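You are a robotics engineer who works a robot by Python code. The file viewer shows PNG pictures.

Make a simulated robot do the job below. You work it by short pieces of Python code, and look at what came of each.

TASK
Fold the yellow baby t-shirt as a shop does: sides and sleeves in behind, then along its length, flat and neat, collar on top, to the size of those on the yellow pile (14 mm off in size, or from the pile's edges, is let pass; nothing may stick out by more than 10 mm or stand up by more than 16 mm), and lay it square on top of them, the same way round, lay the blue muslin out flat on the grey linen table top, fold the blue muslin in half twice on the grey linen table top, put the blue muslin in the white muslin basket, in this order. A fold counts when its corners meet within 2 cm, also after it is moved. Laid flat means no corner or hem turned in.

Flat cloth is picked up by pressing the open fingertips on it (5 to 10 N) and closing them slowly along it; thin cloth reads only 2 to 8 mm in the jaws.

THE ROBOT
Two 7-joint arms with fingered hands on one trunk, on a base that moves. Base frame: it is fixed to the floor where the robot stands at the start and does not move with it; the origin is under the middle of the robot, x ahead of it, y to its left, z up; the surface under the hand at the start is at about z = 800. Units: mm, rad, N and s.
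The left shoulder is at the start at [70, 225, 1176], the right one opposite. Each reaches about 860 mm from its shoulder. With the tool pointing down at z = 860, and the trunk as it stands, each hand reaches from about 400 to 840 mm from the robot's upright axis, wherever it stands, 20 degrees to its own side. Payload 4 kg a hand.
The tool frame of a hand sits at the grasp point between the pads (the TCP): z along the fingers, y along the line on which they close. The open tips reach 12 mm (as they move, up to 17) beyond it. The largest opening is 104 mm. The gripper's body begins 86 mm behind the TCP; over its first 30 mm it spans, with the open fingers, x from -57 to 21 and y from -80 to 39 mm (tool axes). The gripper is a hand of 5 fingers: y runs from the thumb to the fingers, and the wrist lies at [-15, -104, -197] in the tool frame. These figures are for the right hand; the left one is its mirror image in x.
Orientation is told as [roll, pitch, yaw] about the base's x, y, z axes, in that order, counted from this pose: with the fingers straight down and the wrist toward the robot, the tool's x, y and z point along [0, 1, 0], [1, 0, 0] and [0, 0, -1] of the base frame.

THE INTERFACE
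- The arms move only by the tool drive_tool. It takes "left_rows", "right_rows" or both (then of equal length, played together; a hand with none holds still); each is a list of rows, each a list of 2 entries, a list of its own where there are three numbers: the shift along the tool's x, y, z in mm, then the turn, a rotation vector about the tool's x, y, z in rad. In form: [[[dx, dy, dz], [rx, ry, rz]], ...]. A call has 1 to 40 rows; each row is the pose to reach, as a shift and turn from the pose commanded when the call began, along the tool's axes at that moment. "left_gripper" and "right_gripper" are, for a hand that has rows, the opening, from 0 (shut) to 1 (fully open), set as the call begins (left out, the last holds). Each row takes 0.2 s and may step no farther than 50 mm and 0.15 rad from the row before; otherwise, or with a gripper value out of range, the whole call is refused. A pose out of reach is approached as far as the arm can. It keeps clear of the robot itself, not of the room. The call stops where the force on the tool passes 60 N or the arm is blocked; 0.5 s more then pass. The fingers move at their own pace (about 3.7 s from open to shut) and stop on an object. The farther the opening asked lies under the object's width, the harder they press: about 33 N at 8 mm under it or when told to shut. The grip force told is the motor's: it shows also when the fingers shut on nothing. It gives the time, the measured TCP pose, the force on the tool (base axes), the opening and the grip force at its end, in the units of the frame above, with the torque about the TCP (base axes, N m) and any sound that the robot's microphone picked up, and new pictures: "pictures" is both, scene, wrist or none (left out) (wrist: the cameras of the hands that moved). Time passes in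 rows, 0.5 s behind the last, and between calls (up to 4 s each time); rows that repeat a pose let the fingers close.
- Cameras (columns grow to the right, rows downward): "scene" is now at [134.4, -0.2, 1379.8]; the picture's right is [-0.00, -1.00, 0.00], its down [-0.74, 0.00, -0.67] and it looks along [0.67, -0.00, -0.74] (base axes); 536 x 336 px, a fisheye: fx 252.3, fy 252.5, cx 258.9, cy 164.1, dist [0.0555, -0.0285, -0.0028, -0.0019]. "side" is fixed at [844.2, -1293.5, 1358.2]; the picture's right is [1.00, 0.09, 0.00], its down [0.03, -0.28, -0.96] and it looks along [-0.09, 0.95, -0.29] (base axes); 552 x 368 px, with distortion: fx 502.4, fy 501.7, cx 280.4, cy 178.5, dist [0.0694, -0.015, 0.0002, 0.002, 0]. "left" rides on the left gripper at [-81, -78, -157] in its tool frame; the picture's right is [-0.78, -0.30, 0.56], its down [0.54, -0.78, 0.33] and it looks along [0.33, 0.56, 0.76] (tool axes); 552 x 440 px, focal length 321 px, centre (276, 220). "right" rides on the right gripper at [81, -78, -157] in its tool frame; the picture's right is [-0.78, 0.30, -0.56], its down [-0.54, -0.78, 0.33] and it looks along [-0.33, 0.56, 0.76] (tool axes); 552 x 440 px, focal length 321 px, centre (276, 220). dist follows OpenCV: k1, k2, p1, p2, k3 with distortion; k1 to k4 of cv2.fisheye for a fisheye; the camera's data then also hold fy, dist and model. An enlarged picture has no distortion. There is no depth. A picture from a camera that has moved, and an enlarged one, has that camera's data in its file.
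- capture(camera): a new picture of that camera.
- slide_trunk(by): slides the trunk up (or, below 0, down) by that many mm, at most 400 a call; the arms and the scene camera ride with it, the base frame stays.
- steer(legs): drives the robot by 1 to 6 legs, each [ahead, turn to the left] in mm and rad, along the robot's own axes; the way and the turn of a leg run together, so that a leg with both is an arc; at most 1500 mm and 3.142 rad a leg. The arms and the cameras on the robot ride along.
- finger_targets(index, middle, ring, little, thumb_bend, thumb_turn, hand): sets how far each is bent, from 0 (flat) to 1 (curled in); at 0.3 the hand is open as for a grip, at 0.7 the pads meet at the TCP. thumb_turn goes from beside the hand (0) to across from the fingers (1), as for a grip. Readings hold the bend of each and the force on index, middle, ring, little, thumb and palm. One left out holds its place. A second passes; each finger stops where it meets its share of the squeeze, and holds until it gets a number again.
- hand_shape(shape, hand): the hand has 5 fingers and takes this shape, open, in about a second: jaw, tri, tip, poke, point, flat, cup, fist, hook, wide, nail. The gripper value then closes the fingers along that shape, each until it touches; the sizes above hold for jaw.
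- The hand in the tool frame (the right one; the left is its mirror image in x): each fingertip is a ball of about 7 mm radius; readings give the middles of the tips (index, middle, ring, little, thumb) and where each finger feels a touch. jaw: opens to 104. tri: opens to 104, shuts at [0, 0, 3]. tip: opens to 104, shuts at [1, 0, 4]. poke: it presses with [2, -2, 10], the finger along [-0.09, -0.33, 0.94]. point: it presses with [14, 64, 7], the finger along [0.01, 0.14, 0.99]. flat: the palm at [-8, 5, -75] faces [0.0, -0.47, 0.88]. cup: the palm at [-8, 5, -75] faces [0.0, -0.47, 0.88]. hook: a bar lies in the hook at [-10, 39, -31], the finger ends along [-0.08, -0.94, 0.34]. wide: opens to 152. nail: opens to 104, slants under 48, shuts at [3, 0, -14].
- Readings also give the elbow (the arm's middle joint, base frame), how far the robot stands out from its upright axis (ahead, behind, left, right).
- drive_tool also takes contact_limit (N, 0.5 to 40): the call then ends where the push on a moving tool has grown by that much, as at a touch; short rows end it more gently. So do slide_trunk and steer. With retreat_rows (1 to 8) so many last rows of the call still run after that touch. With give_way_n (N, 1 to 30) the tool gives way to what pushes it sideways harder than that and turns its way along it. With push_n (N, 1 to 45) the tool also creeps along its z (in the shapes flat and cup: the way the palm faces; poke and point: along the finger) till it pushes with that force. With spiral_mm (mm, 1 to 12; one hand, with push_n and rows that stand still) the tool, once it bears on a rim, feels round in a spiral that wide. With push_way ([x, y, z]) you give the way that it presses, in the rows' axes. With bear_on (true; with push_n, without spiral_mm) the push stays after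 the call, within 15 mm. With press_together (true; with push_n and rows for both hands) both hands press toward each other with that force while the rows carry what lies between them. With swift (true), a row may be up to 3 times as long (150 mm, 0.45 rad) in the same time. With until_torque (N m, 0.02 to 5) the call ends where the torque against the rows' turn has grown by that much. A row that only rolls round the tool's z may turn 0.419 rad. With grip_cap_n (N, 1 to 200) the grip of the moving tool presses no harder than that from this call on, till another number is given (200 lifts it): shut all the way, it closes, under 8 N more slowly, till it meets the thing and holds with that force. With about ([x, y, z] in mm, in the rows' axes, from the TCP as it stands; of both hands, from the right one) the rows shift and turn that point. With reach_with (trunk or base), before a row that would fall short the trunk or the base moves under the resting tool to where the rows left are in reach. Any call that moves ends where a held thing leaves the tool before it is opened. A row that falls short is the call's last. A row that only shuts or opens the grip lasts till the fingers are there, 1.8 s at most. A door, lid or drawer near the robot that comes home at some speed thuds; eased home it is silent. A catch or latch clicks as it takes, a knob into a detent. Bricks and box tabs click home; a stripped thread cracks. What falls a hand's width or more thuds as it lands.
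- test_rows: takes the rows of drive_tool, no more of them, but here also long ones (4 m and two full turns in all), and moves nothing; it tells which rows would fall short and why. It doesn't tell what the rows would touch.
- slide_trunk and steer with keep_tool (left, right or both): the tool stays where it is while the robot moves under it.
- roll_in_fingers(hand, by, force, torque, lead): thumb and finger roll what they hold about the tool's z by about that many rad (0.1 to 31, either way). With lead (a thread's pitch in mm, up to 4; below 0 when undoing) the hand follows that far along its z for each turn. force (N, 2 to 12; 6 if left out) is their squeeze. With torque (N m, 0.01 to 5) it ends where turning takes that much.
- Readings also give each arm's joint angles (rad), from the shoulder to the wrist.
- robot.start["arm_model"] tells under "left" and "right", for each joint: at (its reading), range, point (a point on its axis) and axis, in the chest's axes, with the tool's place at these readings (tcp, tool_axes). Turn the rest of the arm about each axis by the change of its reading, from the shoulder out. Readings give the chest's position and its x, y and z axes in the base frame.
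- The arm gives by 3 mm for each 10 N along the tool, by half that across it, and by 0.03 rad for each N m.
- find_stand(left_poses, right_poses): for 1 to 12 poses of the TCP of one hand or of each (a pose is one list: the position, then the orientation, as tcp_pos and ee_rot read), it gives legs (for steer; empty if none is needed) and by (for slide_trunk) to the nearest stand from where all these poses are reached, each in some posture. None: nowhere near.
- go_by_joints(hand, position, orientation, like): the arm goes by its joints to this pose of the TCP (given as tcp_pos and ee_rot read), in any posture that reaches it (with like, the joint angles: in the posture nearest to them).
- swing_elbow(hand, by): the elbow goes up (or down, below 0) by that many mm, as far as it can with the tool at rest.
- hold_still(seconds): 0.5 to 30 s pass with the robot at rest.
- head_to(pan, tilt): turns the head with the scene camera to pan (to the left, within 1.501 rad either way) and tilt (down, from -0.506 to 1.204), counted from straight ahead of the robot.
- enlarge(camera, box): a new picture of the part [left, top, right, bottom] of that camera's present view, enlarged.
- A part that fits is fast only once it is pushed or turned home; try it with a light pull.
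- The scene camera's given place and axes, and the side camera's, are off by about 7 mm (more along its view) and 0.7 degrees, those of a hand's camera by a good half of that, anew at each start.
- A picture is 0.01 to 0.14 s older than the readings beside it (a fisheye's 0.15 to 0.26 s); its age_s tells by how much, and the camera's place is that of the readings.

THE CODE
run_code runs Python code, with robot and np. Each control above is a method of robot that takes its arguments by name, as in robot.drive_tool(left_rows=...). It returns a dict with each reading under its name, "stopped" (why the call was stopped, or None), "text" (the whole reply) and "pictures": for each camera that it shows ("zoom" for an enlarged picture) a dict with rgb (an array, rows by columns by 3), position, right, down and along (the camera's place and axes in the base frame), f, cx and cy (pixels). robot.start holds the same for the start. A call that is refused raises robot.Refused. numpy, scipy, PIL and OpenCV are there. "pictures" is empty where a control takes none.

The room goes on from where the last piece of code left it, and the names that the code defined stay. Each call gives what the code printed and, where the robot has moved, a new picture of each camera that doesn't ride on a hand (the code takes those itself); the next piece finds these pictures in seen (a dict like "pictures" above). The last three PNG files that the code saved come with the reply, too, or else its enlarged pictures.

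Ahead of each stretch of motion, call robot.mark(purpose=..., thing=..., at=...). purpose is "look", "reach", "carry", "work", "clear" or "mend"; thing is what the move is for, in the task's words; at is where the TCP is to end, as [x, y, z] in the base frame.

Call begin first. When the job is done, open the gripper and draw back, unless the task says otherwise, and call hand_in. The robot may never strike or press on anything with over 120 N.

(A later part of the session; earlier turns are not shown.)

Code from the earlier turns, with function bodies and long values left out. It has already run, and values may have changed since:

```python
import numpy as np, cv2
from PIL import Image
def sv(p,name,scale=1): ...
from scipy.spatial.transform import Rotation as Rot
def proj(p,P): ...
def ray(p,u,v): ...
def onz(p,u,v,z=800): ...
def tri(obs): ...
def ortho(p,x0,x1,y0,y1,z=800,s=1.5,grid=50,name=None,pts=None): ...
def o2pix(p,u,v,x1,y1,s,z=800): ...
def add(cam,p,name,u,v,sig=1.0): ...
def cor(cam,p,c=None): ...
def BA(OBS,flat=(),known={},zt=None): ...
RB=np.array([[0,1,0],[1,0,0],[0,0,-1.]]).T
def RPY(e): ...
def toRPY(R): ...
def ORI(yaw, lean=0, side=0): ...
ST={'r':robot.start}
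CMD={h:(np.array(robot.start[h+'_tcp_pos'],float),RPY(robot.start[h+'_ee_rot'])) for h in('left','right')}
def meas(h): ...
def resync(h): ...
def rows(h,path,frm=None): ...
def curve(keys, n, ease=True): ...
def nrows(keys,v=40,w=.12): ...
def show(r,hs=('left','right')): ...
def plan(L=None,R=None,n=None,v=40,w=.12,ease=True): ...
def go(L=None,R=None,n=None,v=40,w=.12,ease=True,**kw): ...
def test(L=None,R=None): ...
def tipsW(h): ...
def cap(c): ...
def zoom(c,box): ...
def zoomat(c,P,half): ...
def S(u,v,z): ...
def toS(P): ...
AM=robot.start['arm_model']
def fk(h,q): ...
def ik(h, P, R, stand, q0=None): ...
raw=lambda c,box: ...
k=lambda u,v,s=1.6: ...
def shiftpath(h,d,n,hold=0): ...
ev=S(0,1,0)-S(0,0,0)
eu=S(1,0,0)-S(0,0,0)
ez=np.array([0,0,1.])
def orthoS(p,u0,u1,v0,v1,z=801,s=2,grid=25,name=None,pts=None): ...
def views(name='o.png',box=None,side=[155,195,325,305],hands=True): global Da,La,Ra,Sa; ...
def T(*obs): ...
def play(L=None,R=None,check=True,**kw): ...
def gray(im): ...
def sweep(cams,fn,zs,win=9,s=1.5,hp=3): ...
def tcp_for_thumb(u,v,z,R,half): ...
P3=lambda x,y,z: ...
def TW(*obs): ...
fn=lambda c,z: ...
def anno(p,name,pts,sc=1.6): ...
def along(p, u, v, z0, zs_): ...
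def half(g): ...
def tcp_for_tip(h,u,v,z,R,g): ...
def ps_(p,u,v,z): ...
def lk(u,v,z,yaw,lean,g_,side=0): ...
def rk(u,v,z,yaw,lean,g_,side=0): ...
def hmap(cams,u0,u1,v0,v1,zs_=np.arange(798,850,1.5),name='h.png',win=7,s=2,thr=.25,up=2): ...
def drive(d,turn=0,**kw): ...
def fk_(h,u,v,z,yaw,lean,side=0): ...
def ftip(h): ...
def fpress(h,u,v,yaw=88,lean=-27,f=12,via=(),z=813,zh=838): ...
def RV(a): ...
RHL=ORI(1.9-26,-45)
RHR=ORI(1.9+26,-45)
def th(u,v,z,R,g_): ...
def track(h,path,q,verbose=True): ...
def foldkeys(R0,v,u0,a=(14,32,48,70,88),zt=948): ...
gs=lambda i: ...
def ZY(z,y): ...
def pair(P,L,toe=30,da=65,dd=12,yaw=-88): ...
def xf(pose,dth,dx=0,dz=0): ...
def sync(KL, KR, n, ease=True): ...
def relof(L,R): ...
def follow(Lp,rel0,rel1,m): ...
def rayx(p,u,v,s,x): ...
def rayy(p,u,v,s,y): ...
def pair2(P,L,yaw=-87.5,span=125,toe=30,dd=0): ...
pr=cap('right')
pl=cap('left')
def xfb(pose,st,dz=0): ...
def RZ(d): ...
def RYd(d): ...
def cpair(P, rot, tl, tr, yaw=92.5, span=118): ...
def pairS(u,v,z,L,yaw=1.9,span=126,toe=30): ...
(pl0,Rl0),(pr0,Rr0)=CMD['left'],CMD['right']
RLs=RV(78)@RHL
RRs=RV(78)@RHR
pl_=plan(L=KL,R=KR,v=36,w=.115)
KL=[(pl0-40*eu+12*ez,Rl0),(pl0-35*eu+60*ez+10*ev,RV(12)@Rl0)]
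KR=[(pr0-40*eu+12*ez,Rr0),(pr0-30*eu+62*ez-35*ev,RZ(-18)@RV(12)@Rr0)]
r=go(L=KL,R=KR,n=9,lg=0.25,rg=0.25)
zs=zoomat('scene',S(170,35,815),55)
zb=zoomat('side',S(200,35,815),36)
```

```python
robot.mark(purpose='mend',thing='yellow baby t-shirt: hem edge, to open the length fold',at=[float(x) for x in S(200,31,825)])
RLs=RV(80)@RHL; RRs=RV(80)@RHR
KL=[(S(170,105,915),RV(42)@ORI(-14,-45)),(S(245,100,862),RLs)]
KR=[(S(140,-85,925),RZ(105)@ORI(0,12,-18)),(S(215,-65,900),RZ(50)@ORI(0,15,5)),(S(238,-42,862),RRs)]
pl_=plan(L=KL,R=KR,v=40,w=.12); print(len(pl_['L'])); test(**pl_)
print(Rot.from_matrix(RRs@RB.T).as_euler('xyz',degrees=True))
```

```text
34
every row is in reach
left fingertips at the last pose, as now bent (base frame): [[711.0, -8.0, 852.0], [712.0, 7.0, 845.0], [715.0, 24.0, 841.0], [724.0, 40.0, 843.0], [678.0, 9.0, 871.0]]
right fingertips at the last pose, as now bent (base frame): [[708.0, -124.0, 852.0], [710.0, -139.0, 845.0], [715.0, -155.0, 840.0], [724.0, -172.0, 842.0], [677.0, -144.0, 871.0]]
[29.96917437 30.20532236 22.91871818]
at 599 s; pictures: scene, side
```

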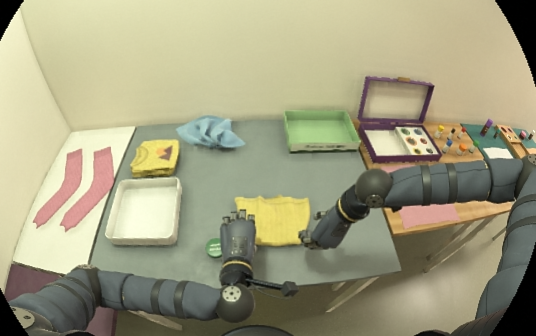

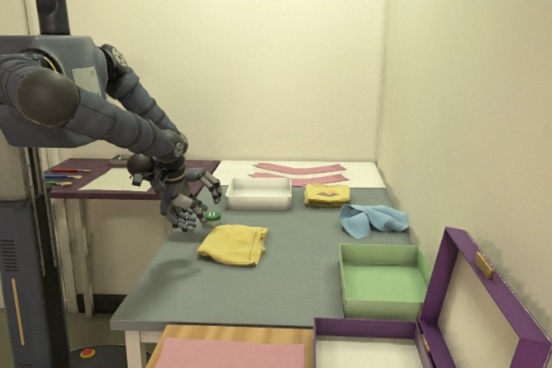

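```python
RLs=RV(80)@ORI(1.9-16,-45); RRs=RV(80)@ORI(1.9+16,-45)
KL=[(S(170,105,915),RV(42)@ORI(-10,-45)),(S(243,102,860),RLs)]
KR=[(S(140,-85,925),RZ(105)@ORI(0,12,-18)),(S(215,-65,900),RZ(50)@ORI(0,18,0)),(S(236,-44,860),RRs)]
pl_=plan(L=KL,R=KR,v=40,w=.125); print(len(pl_['L']))
r=play(**pl_,lg=0.35,rg=0.35); show(r); print(tipsW('left').round(),tipsW('right').round())
pl=cap('left'); pr=cap('right'); sv(pl,'a.png',1.7); sv(pr,'b.png',1.7)
```

```text
33
Traceback (most recent call last):
  File "code232", line 6, in <module>
    r=play(**pl_,lg=0.35,rg=0.35); show(r); print(tipsW('left').round(),tipsW('right').round())
  File "code36", line 11, in play
    if 'every row' not in t['text']: raise RuntimeError(t['text'])
                                     ^^^^^^^^^^^^^^^^^^^^^^^^^^^^^
RuntimeError: right hand would fall short: row 31, 32, 33 (row 31: joint 5, 7 at its end (1 is at the shoulder); short by 4.0 mm and 0.07 rad; another posture of the arm reaches the last pose; with reach_with the robot looks for a place from which the rows are in reach)
left fingertips at the last pose, as now bent (base frame): [[709.0, -4.0, 848.0], [710.0, 13.0, 844.0], [712.0, 30.0, 842.0], [721.0, 46.0, 847.0], [676.0, 9.0, 870.0]]
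right fingertips at the last pose, as now bent (base frame): [[707.0, -129.0, 848.0], [708.0, -145.0, 843.0], [712.0, -162.0, 841.0], [721.0, -178.0, 846.0], [675.0, -144.0, 870.0]]
at 599 s; pictures: scene, side
```

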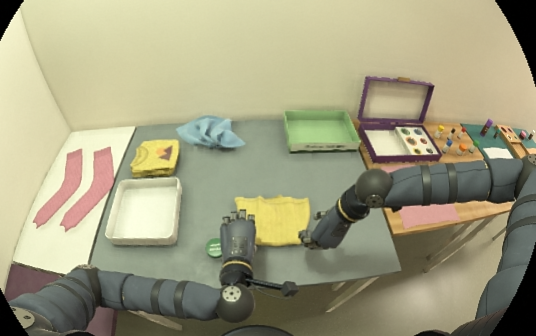

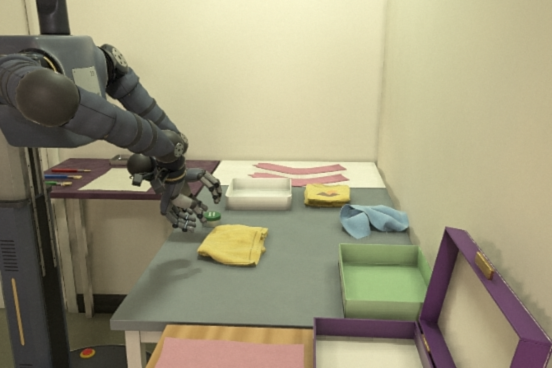

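```python
r=ST['r']; print(r['right_joint angles'],r['right_elbow'],r['left_joint angles']); print(np.round(AM['right']['range'],2).tolist(), AM['right']['at'])
stand=(96.9,-9.3,0,r['chest position'][2])
qn,e,_=ik('right',S(236,-44,885),RRs,stand); print(qn.round(2),e)
for name,KR in {'A':[(S(130,-90,930),RZ(110)@ORI(0,0,-5)),(S(200,-70,915),RZ(50)@ORI(0,5,12)),(S(236,-44,860),RRs)],
 'B':[(S(150,-80,920),RZ(110)@ORI(0,25,0)),(S(215,-60,900),RZ(45)@ORI(0,30,10)),(S(236,-44,860),RRs)],
 'C':[(S(150,-80,920),RZ(115)@ORI(0,10,15)),(S(215,-60,900),RZ(50)@ORI(0,20,20)),(S(236,-44,860),RRs)],
 'D':[(S(150,-80,920),RZ(110)@ORI(0,35,-10)),(S(215,-60,900),RZ(45)@ORI(0,40,0)),(S(236,-44,860),RRs)]}.items():
    p_=plan(R=KR,v=40,w=.125); t=robot.test_rows(right_rows=rows('right',p_['R'][:40])); print(name,len(p_['R']),t['text'].split('\n')[0][:160])
```

```text
[1.602, 0.92, -2.105, 2.112, -1.681, 0.759, 1.155] [381.0, -490.0, 1251.0] [0.529, 0.44, -1.555, 2.101, -0.726, -1.614, 1.47]
[[-1.15, 2.97], [-0.4, 2.57], [-2.57, 2.57], [0.03, 2.51], [-2.86, 2.86], [-2.01, 2.01], [-3.0, 3.0]] [1.77256, 0.90897, -1.48213, 2.09666, 1.20358, -1.48004, 1.19433]
[ 1.28  0.44 -1.56  0.99  1.65 -1.18  0.42] 0.00010160752910341946
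A 34 right hand would fall short: row 31, 32, 33, 34 (row 31: joint 3, 7 at its end (1 is at the shoulder); short by 6.0 mm and 0.07 rad; another posture of the arm 
B 33 right hand would fall short: row 31, 32, 33 (row 31: joint 5, 7 at its end (1 is at the shoulder); short by 4.0 mm and 0.052 rad; another posture of the arm rea
C 34 right hand would fall short: row 32, 33, 34 (row 32: joint 3, 7 at its end (1 is at the shoulder); short by 4.0 mm and 0.07 rad; another posture of the arm reac
D 34 right hand would fall short: row 31, 32, 33, 34 (row 31: joint 5, 7 at its end (1 is at the shoulder); short by 4.0 mm and 0.07 rad; another posture of the arm
at 599 s; pictures: scene, side
```

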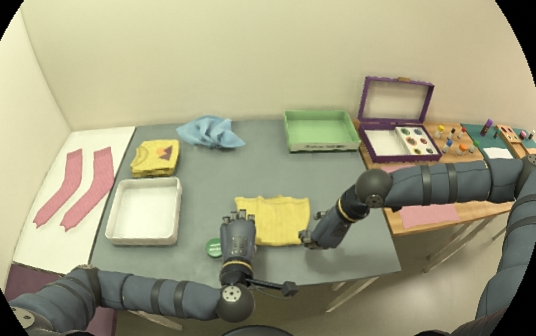

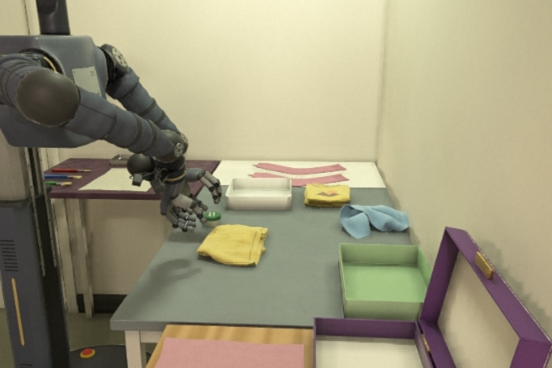

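```python
q0=np.array(ST['r']['right_joint angles']); tgt=S(236,-50,900)
qn,e,_=ik('right',tgt,RRs,stand)
for s in np.linspace(0,1,9):
    p,Rr,pts,_=fk('right',q0+(qn-q0)*s); o=np.array([stand[0],stand[1],stand[3]])
    print(round(s,2),(p+o).round(),'cam',(p+o+Rr@[81,-78,-157]).round())
def rpy(R): return [float(x) for x in Rot.from_matrix(R@RB.T).as_euler('xyz')]
print(rpy(meas('right')[1]),ST['r']['right_ee_rot'])
```

```text
0.0 [ 527. -159.  905.] cam [ 492. -300. 1033.]
0.12 [564. -96. 933.] cam [ 506. -262. 1015.]
0.25 [634. -59. 976.] cam [ 529. -217. 1012.]
0.38 [ 721.  -62. 1009.] cam [ 564. -175. 1022.]
0.5 [ 794. -102. 1015.] cam [ 607. -145. 1037.]
0.62 [ 830. -155.  988.] cam [ 649. -129. 1050.]
0.75 [ 817. -190.  941.] cam [ 682. -121. 1060.]
0.88 [ 763. -186.  902.] cam [ 703. -116. 1071.]
1.0 [ 694. -145.  900.] cam [ 716. -113. 1089.]
[-0.48, 0.6070000000000002, 2.852] [-0.48, 0.607, 2.852]
at 599 s; pictures: none, as the robot has not moved
```

```python
r=robot.go_by_joints(hand='right',position=[float(x) for x in tgt],orientation=rpy(RRs),like=[float(x) for x in qn]); ST['r']=r; CMD['right']=meas('right'); show(r,('right',)); print(r['right_joint angles'])
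r=go(L=KL,R=[(S(236,-44,860),RRs)],v=36,lg=0.35,rg=0.35); show(r); print(tipsW('left').round(),tipsW('right').round())
pl=cap('left'); pr=cap('right'); sv(pl,'a.png',1.7); sv(pr,'b.png',1.7)
```

```text
t 603.6 stopped None
  right [693.8, -145.5, 899.9] [0.33 0.58 0.27] F [-0.5, -0.8, 0.8] w 27.3 g 0.1 ff [0.1, 0.0, 0.0, 0.1, 0.0, 0.1]
[1.267, 0.459, -1.468, 1.031, 1.588, -1.243, 0.44]
t 606.9 stopped None
  left [695.0, 5.6, 860.8] [-0.33  0.58 -0.2 ] F [-0.7, 0.7, 0.4] w 35.3 g 0.1 ff [0.0, 0.0, 0.0, 0.0, 0.0, 0.0]
  right [694.0, -139.7, 859.6] [0.33 0.58 0.27] F [0.2, 0.2, -0.8] w 37.8 g 0.1 ff [0.1, 0.1, 0.0, 0.0, 0.1, 0.1]
t 606.9 stopped None
  left [695.0, 5.6, 860.8] [-0.33  0.58 -0.2 ] F [-0.7, 0.7, 0.4] w 35.3 g 0.1 ff [0.0, 0.0, 0.0, 0.0, 0.0, 0.0]
  right [694.0, -139.7, 859.6] [0.33 0.58 0.27] F [0.2, 0.2, -0.8] w 37.8 g 0.1 ff [0.1, 0.1, 0.0, 0.0, 0.1, 0.1]
[[713.  -5. 845.]
 [712.  11. 841.]
 [716.  28. 838.]
 [726.  43. 843.]
 [671.  10. 873.]] [[ 713. -128.  844.]
 [ 713. -143.  840.]
 [ 717. -161.  838.]
 [ 727. -177.  842.]
 [ 672. -146.  873.]]
at 607 s; pictures: scene, side, a.png, b.png
```

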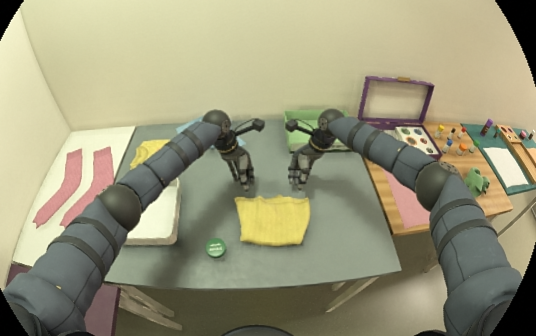

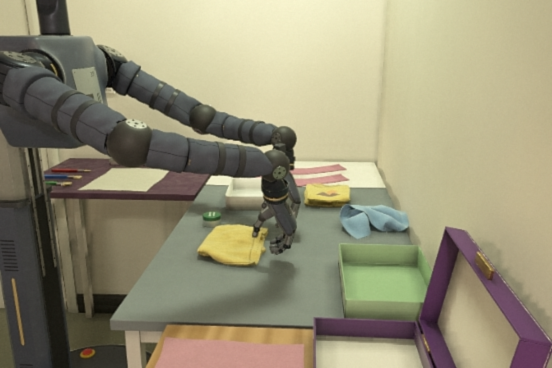

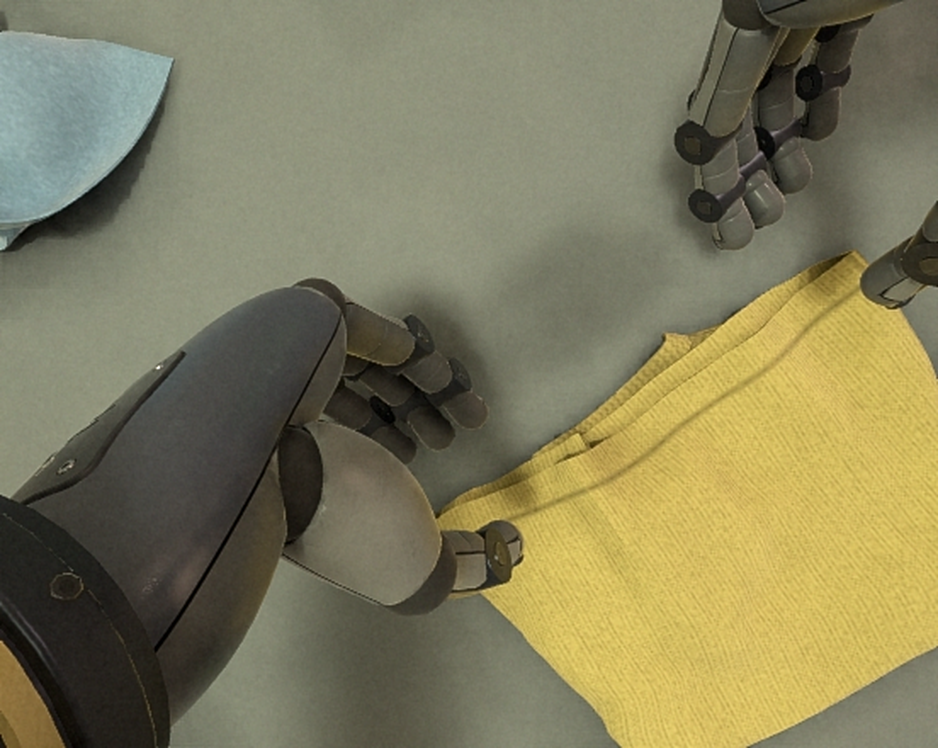

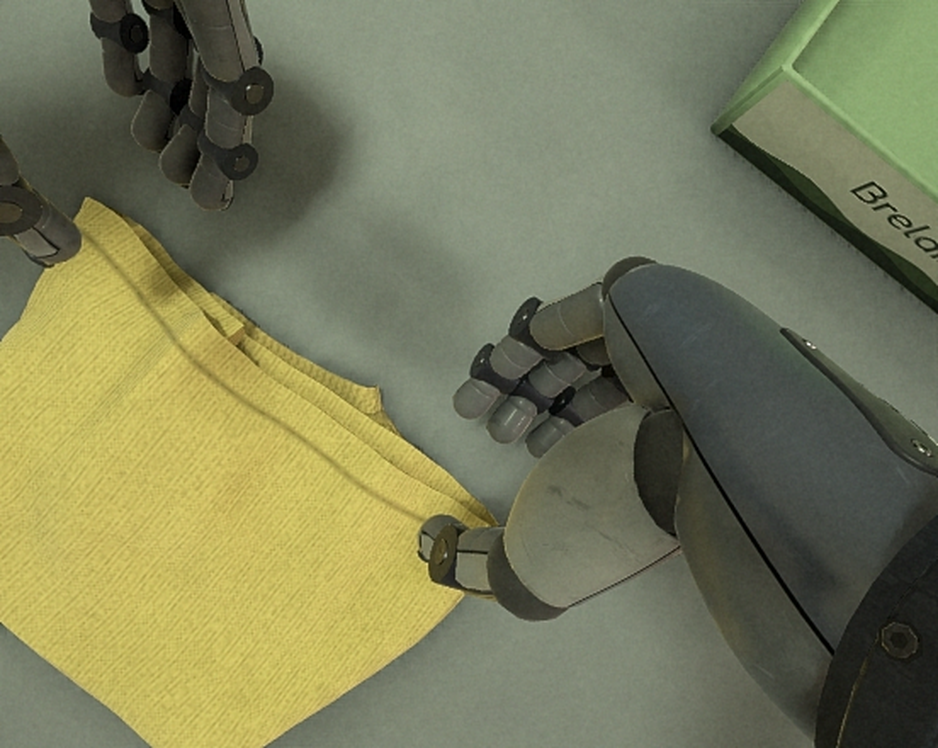

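```python
zs=zoomat('scene',S(210,31,815),45)
ims=[orthoS(p,185,250,-100,160,z=818,s=3.5,grid=10,name='t%d.png'%i) for i,p in enumerate((zs,pl,pr))]
I=Image.new('RGB',(ims[0].shape[1],ims[0].shape[0]*3))
for i in range(3): I.paste(Image.open('t%d.png'%i),(0,i*ims[0].shape[0]))
I.save('a.png')
sv(zoomat('side',S(215,31,815),25),'b.png',1.7)
print([np.round([*toS(p['position']),p['position'][2]]) for p in (zs,pl,pr)])
```

```text
[array([-221.,   96., 1462.]), array([ 265.,   67., 1059.]), array([ 259.,  -14., 1050.])]
at 607 s; pictures: t2.png, a.png, b.png
```

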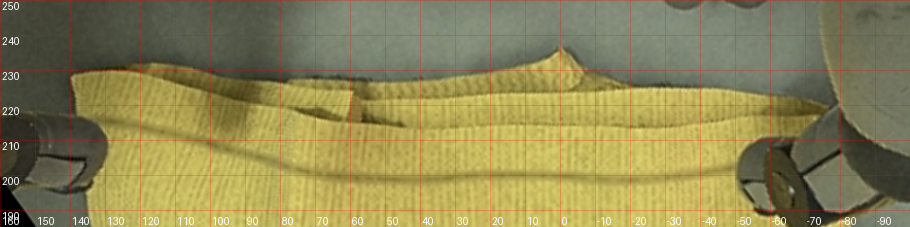

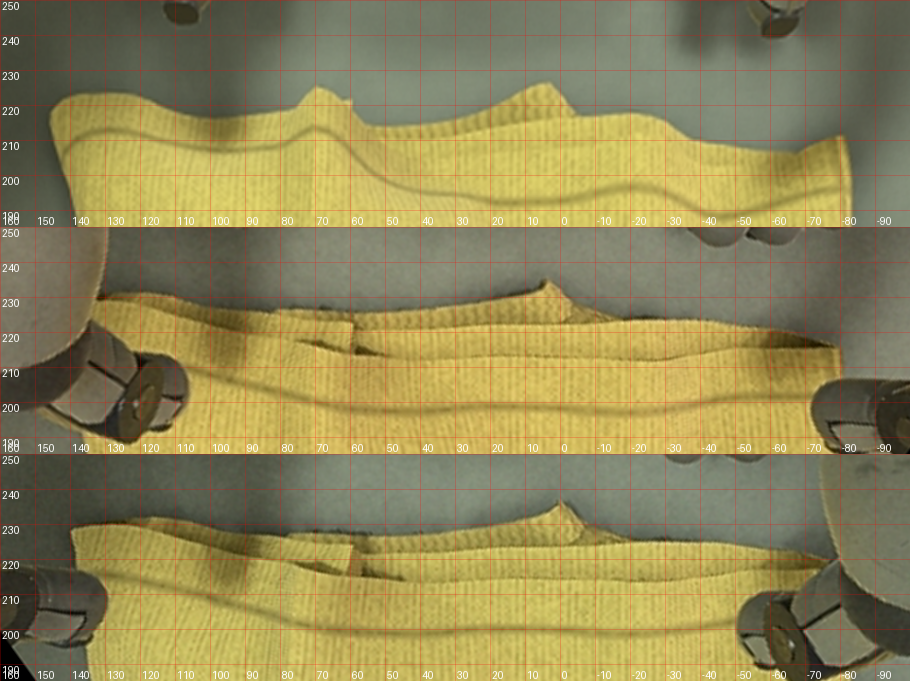

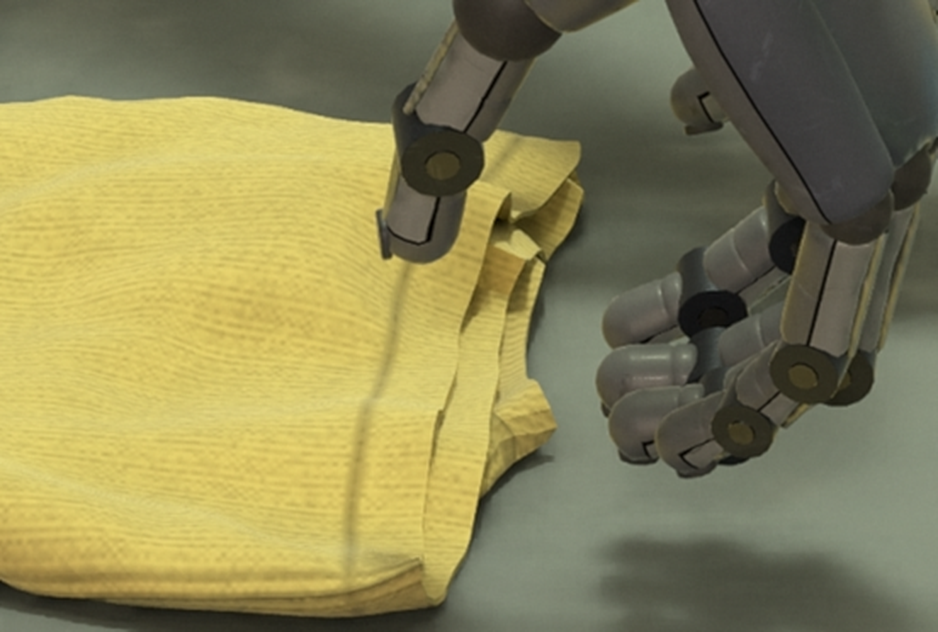

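```python
RLs=RV(82)@ORI(1.9+4,-45); RRs=RV(80)@ORI(1.9+34,-45)
tl=np.array(ST['r']['left_fingertips']); print(tl)
def bytip(u,v,z,R,tip): return (S(u,v,z)-R@tip,R)
K=[bytip(243,65,822,RLs,tl[0]),bytip(232,65,814,RLs,tl[0]),bytip(216,65,814,RLs,tl[0]),bytip(202,65,817,RLs,tl[0])]
print([(np.round(toS(K[2][0]+RLs@t_)),round((K[2][0]+RLs@t_)[2])) for t_ in tl])
pl_=plan(L=K,R=[(S(238,-52,862),RRs)],n=11); test(**pl_)
```

```text
[[ -5.6  25.    4.2]
 [ 11.1  24.1   4.3]
 [ 27.8  26.    0.7]
 [ 41.6  28.2 -11.9]
 [  0.4 -27.3   3.1]]
[(array([216.,  65.]), 814), (array([215.,  82.]), 816), (array([219.,  98.]), 818), (array([228., 111.]), 828), (array([175.,  68.]), 847)]
every row is in reach
left fingertips at the last pose, as now bent (base frame): [[656.0, -33.0, 818.0], [655.0, -16.0, 819.0], [657.0, 1.0, 823.0], [666.0, 15.0, 832.0], [615.0, -30.0, 850.0]]
right fingertips at the last pose, as now bent (base frame): [[714.0, -130.0, 851.0], [715.0, -144.0, 842.0], [720.0, -159.0, 835.0], [731.0, -175.0, 834.0], [675.0, -157.0, 872.0]]
at 607 s; pictures: scene, side
```

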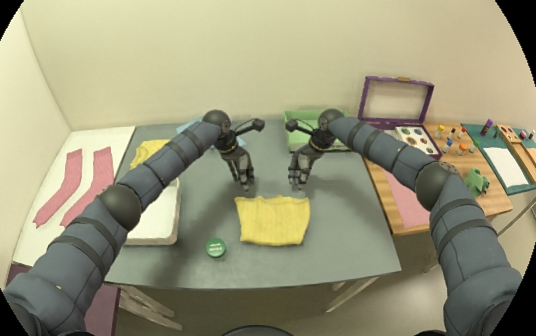

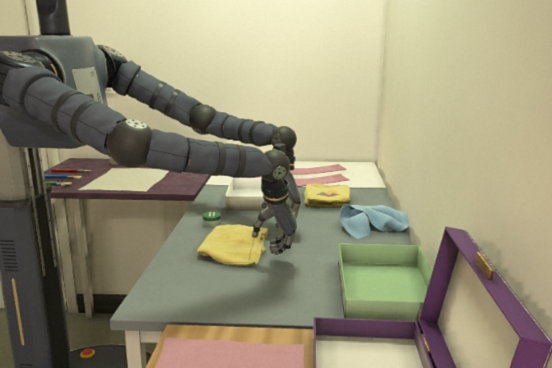

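```python
r=play(**pl_); show(r); print(tipsW('left').round())
sv(zoomat('side',S(205,50,820),25),'b.png',1.7); sv(zoomat('right',S(205,60,820),110),'a.png',1.5)
```

```text
t 609.5 stopped None
  left [637.9, -28.2, 836.1] [0.08 0.64 0.1 ] F [2.0, -0.2, 0.1] w 35.3 g 0.2 ff [0.0, 0.0, 0.0, 0.1, 0.0, 0.0]
  right [696.2, -147.0, 861.8] [0.66 0.47 0.49] F [-1.0, -1.4, 1.6] w 37.8 g 0.0 ff [0.1, 0.1, 0.1, 0.0, 0.1, 0.0]
t 609.5 stopped None
  left [637.9, -28.2, 836.1] [0.08 0.64 0.1 ] F [2.0, -0.2, 0.1] w 35.3 g 0.2 ff [0.0, 0.0, 0.0, 0.1, 0.0, 0.0]
  right [696.2, -147.0, 861.8] [0.66 0.47 0.49] F [-1.0, -1.4, 1.6] w 37.8 g 0.0 ff [0.1, 0.1, 0.1, 0.0, 0.1, 0.0]
[[656. -32. 817.]
 [654. -15. 819.]
 [657.   2. 822.]
 [666.  15. 832.]
 [614. -30. 850.]]
at 610 s; pictures: scene, side, b.png, a.png
```

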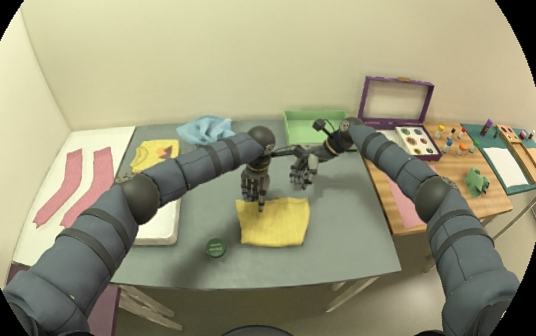

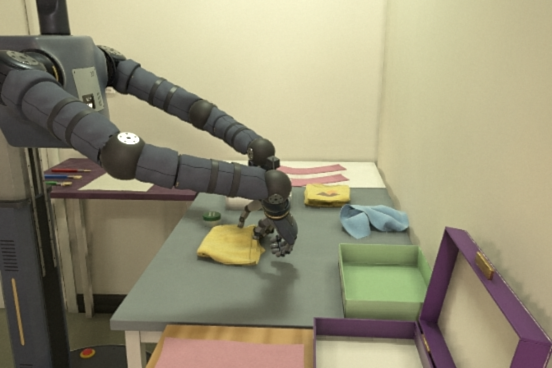

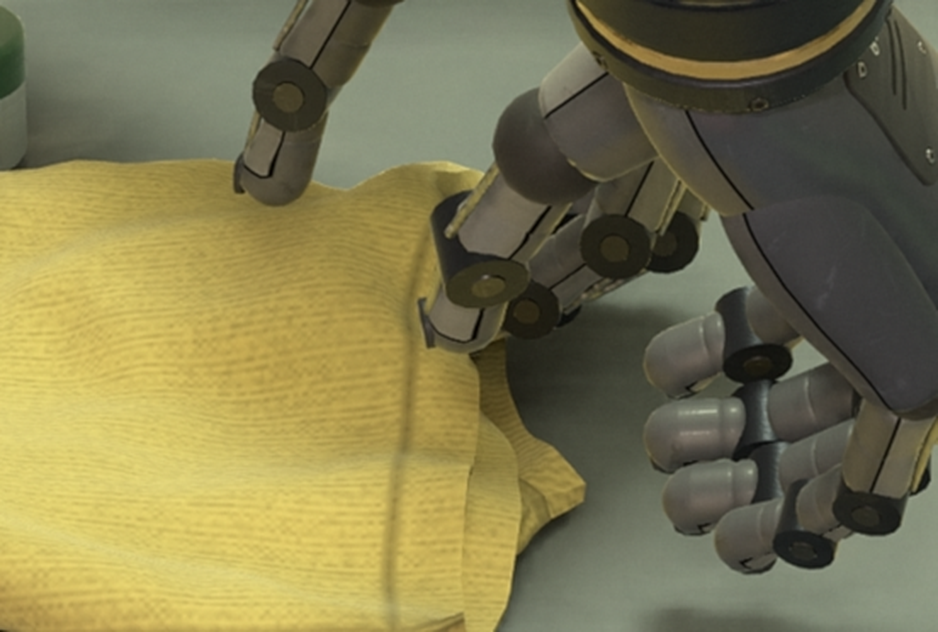

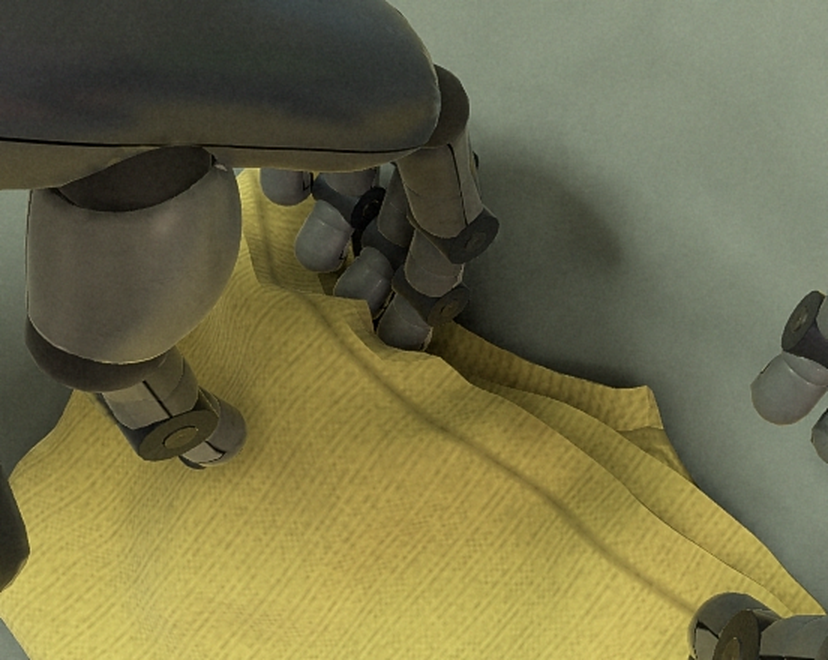

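```python
p0,R0=CMD['left']
r=play(L=shiftpath('left',10*R0[:,1]+3*R0[:,2]+4*ez,6,3),lg=0,grip_cap_n=14); show(r,('left',))
r=go(L=[(S(188,69,868),R0)],n=4); show(r,('left',))
sv(zoomat('side',S(195,40,830),30),'b.png',1.7); sv(zoomat('right',S(195,30,830),140),'a.png',1.5)
```

```text
t 611.7 stopped None
  left [644.1, -28.3, 832.3] [0.09 0.64 0.1 ] F [-0.1, -0.3, 0.9] w 0.0 g 15.2 ff [0.1, 0.0, 0.1, 0.1, 0.0, 0.0]
t 611.7 stopped None
  left [644.1, -28.3, 832.3] [0.09 0.64 0.1 ] F [-0.1, -0.3, 0.9] w 0.0 g 15.2 ff [0.1, 0.0, 0.1, 0.1, 0.0, 0.0]
t 613.5 stopped None
  left [641.2, -28.2, 868.7] [0.09 0.64 0.1 ] F [0.8, 0.2, -2.1] w 0.0 g 14.4 ff [0.0, 0.2, 0.1, 0.1, 0.0, 0.0]
t 613.5 stopped None
  left [641.2, -28.2, 868.7] [0.09 0.64 0.1 ] F [0.8, 0.2, -2.1] w 0.0 g 14.4 ff [0.0, 0.2, 0.1, 0.1, 0.0, 0.0]
at 614 s; pictures: scene, side, b.png, a.png
```

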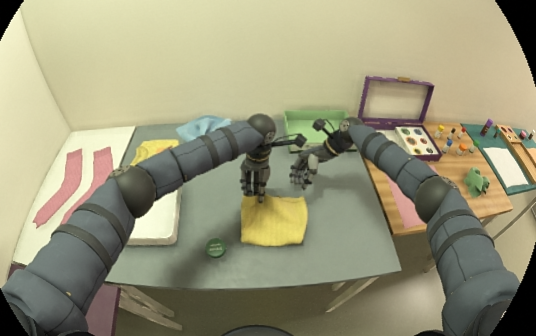

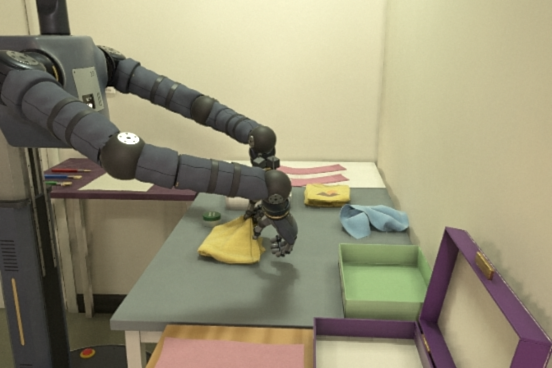

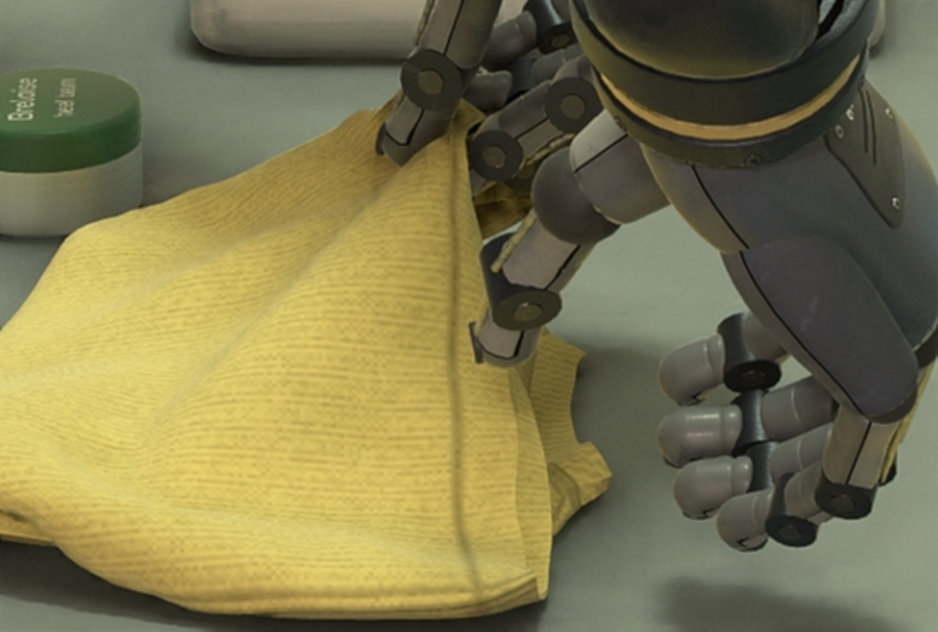

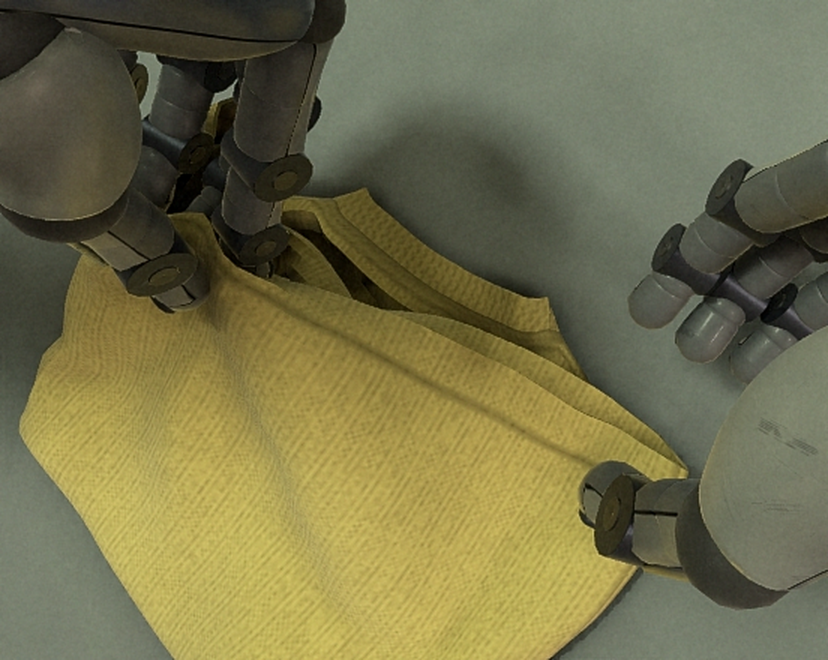

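```python
RL1=RV(68)@ORI(1.9-14,-45)
r=go(L=[(S(163,74,908),RL1)],R=[(S(222,-35,862),RV(80)@ORI(1.9+24,-45))],n=6); show(r)
zb=zoomat('side',S(185,20,840),32); sv(zb,'b.png',1.7); pl=cap('left'); pr=cap('right'); sv(pr,'a.png',1.6); sv(pl,'c.png',1.6)
```

```text
t 615.6 stopped None
  left [616.3, -24.5, 908.9] [-0.25  0.38 -0.16] F [0.3, 0.0, -0.3] w 0.0 g 14.2 ff [0.0, 0.1, 0.1, 0.0, 0.0, 0.0]
  right [679.8, -131.1, 862.0] [0.48 0.54 0.38] F [-0.6, -0.7, -0.1] w 37.8 g 0.0 ff [0.0, 0.0, 0.1, 0.0, 0.1, 0.0]
t 615.6 stopped None
  left [616.3, -24.5, 908.9] [-0.25  0.38 -0.16] F [0.3, 0.0, -0.3] w 0.0 g 14.2 ff [0.0, 0.1, 0.1, 0.0, 0.0, 0.0]
  right [679.8, -131.1, 862.0] [0.48 0.54 0.38] F [-0.6, -0.7, -0.1] w 37.8 g 0.0 ff [0.0, 0.0, 0.1, 0.0, 0.1, 0.0]
at 616 s; pictures: scene, side, b.png, a.png, c.png
```

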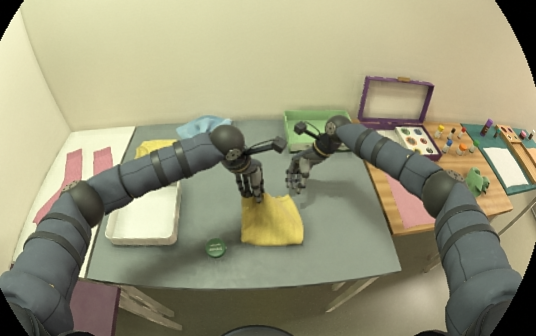

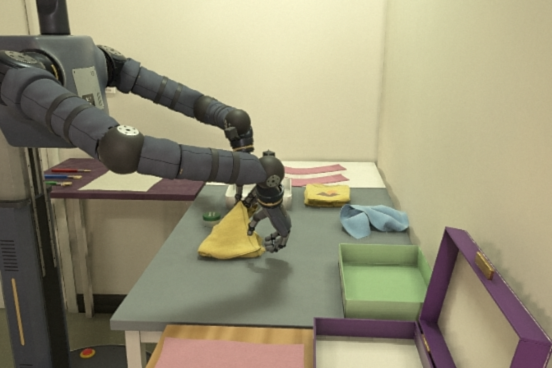

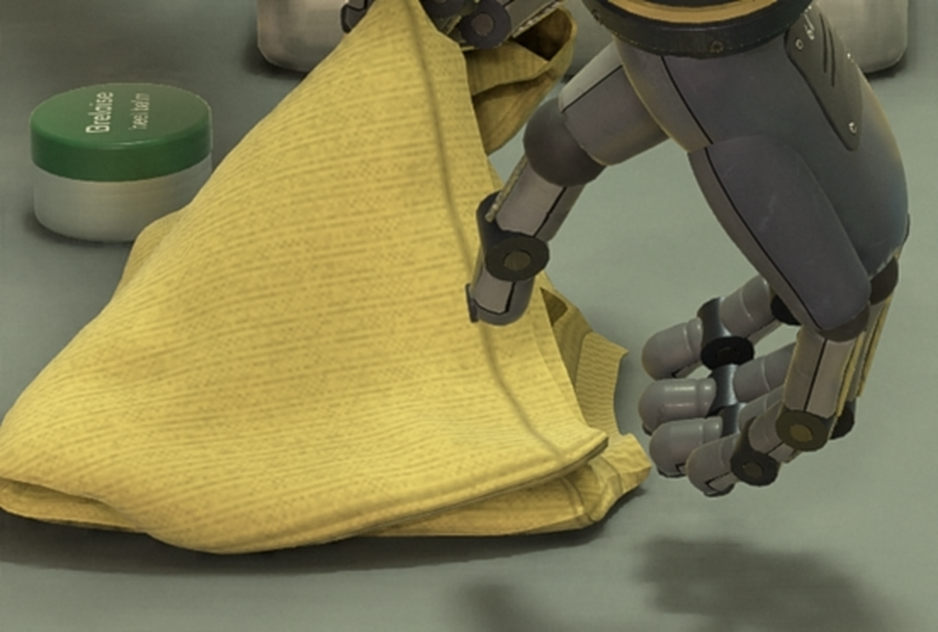

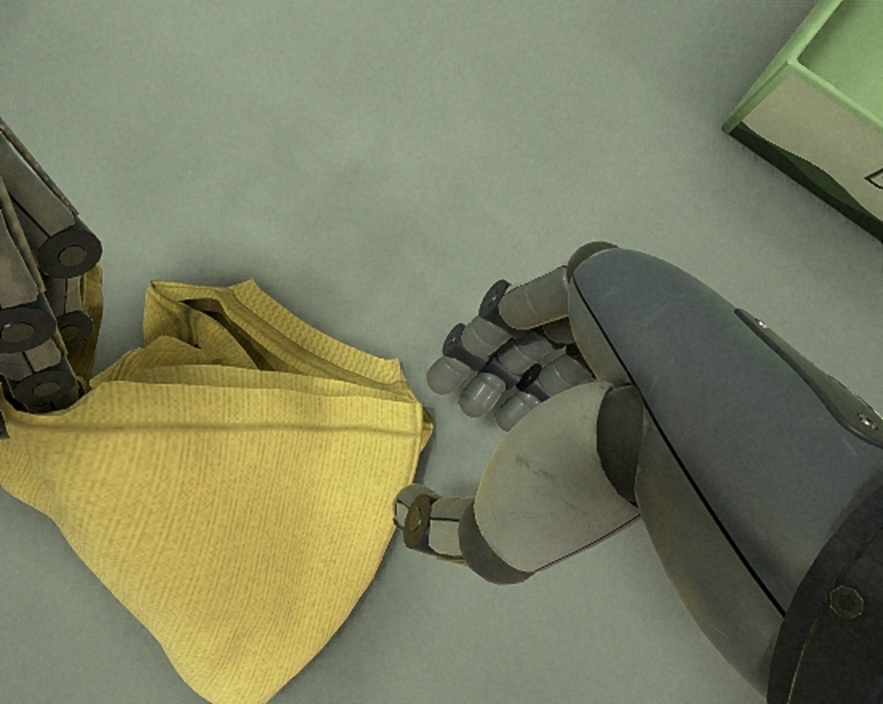

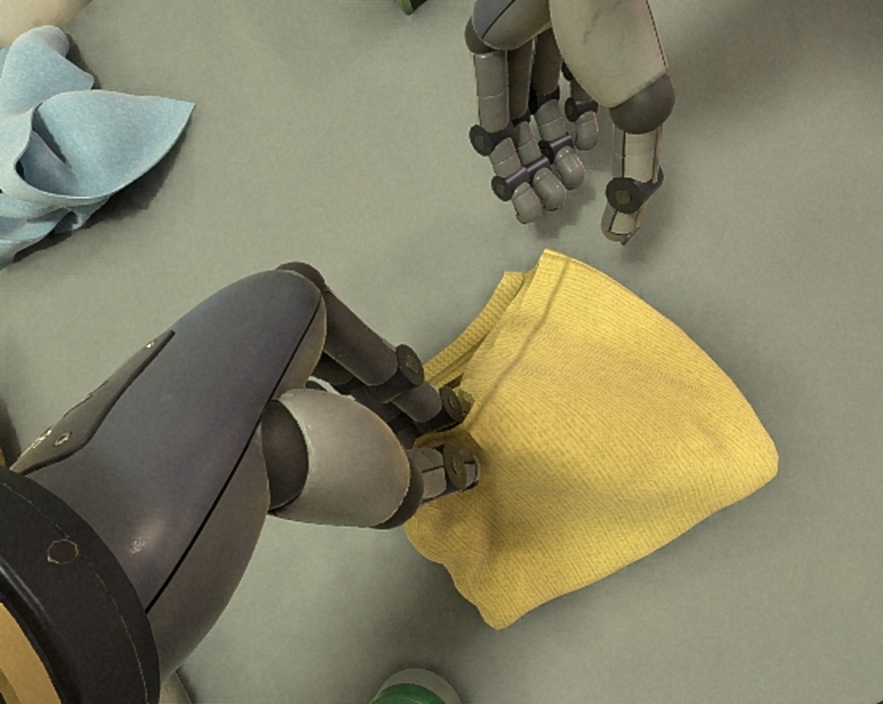

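```python
print('corner',T((pr,423,405,1.6),(pl,545,250,1.6),(zb,607,437,1.7)))
print('hemline corner',T((pr,417,435,1.6),(pl,570,259,1.6),(zb,567,462,1.7)))
def edge3(p1,pts,s1,p2,curve2,s2,zs_=np.arange(800,930,.5)):
    C=np.array([k(u,v,s2) for u,v in curve2]); 
    C=np.concatenate([np.linspace(C[i],C[i+1],40) for i in range(len(C)-1)])
    for u,v in pts:
        X=np.array([onz(p1,*k(u,v,s1),z) for z in zs_]); q=proj(p2,X); d=np.linalg.norm(q[:,None]-C[None],axis=2).min(1); i=d.argmin()
        print((u,v),np.round([*toS(X[i]),X[i][2]]),round(d[i],1))
edge3(pr,[(380,400),(330,393),(280,388),(200,385),(120,383)],1.6,zb,[(607,437),(575,420),(550,385),(530,330),(500,220),(478,130),(463,55)],1.7)
print(tipsW('right').round())
```

```text
corner (array([224.8, -19.8, 822.4]), array([0.9, 1.2, 0.6]))
hemline corner (array([213.3, -27. , 818.6]), array([0.7, 1.7, 2.1]))
(380, 400) [215.  -3. 820.] 0.1
(330, 393) [204.  15. 828.] 0.3
(280, 388) [196.  29. 846.] 0.5
(200, 385) [186.  44. 876.] 0.4
(120, 383) [179.  54. 900.] 0.5
[[ 698. -117.  848.]
 [ 699. -132.  842.]
 [ 703. -149.  838.]
 [ 714. -165.  839.]
 [ 658. -140.  874.]]
at 616 s; pictures: none, as the robot has not moved
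```

```python
RL1=RV(60)@ORI(1.9-22,-45)
r=go(L=[(S(140,80,935),RL1)],n=4); show(r,('left',))
zb=zoomat('side',S(175,20,860),34); sv(zb,'b.png',1.7); pl=cap('left'); pr=cap('right'); sv(pr,'a.png',1.6); sv(pl,'c.png',1.6)
```

```text
t 617.0 stopped None
  left [592.1, -18.6, 936.3] [-0.34  0.21 -0.24] F [0.5, 0.7, 0.3] w 0.0 g 13.9 ff [0.0, 0.1, 0.0, 0.0, 0.1, 0.1]
t 617.0 stopped None
  left [592.1, -18.6, 936.3] [-0.34  0.21 -0.24] F [0.5, 0.7, 0.3] w 0.0 g 13.9 ff [0.0, 0.1, 0.0, 0.0, 0.1, 0.1]
at 617 s; pictures: scene, side, b.png, a.png, c.png
```

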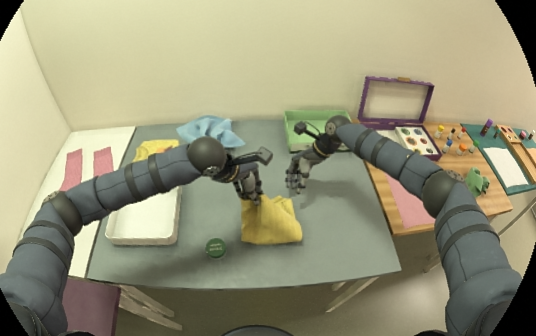

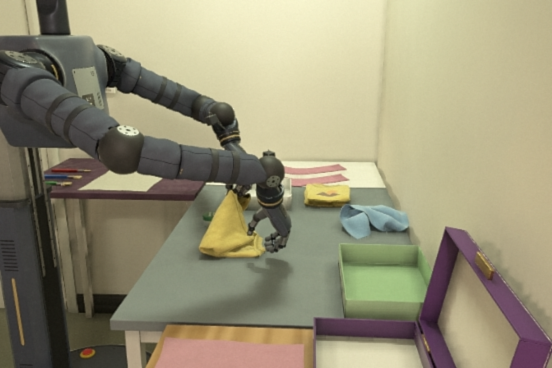

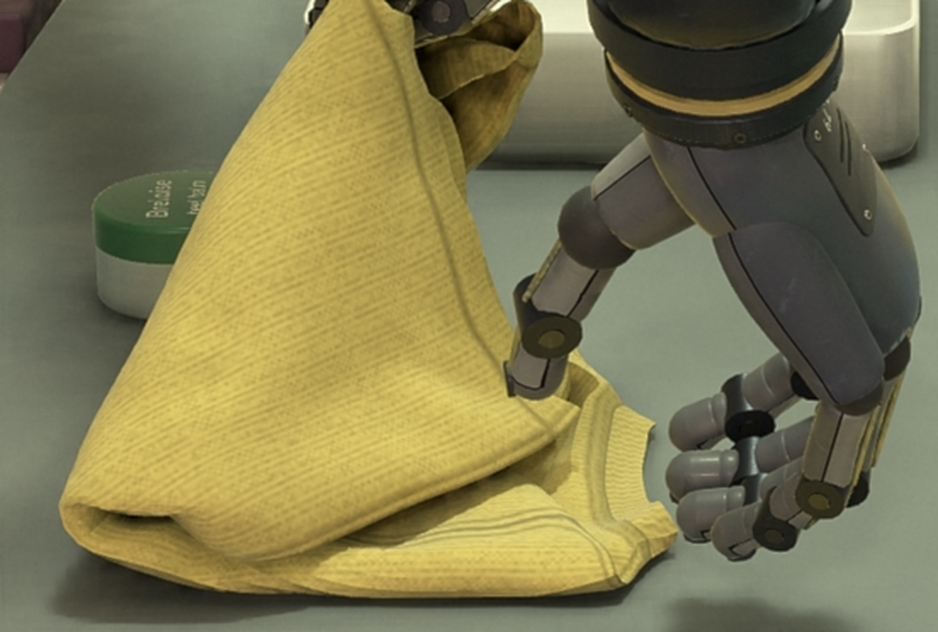

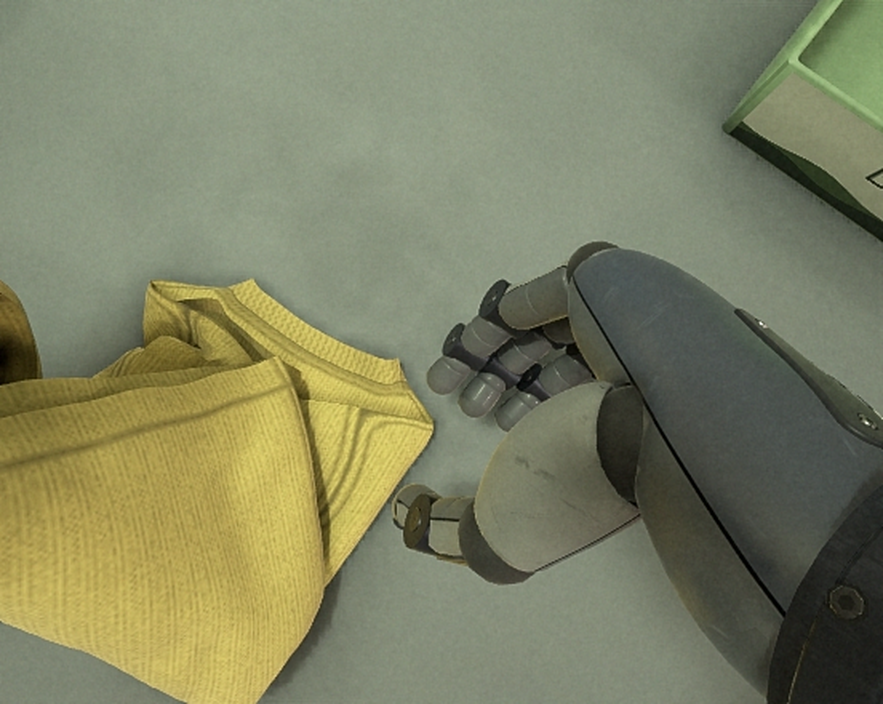

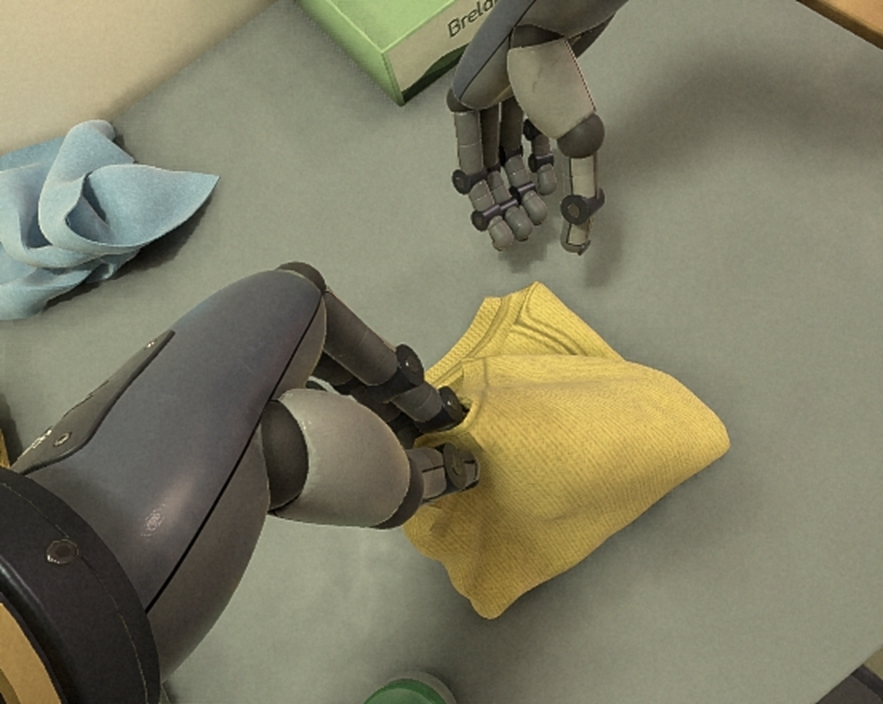

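```python
print('corner',T((pr,276,358,1.6),(pl,463,357,1.6),(zb,580,408,1.7)))
print('hemline corner',T((pr,288,385,1.6),(pl,487,357,1.6),(zb,556,435,1.7)))
edge3(pr,[(240,368),(200,377),(150,388),(100,397),(50,407)],1.6,zb,[(580,408),(545,385),(505,345),(485,280),(465,215),(445,140),(420,70)],1.7)
print('seam'); edge3(pr,[(303,420),(314,480),(320,540),(320,600)],1.6,zb,[(556,440),(500,465),(420,500),(340,535),(270,562),(215,555)],1.7)
print('left tip',T((pr,2,283,1.6),(zb,525,3,1.7)))
```

```text
corner (array([201.6,  44.4, 824.3]), array([1.3, 0.8, 1. ]))
hemline corner (array([194.5,  33. , 820.2]), array([1.6, 2.1, 2.2]))
(240, 368) [188.  54. 830.] 0.1
(200, 377) [177.  61. 841.] 0.4
(150, 388) [170.  63. 866.] 0.4
(100, 397) [165.  65. 885.] 0.4
(50, 407) [160.  67. 901.] 0.3
seam
(303, 420) [185.  19. 818.] 0.3
(314, 480) [166.  -2. 816.] 0.3
(320, 540) [146. -21. 814.] 0.5
(320, 600) [124. -39. 812.] 0.3
left tip (array([188.5,  77.5, 933.9]), array([4.9, 4.9]))
at 617 s; pictures: none, as the robot has not moved
```

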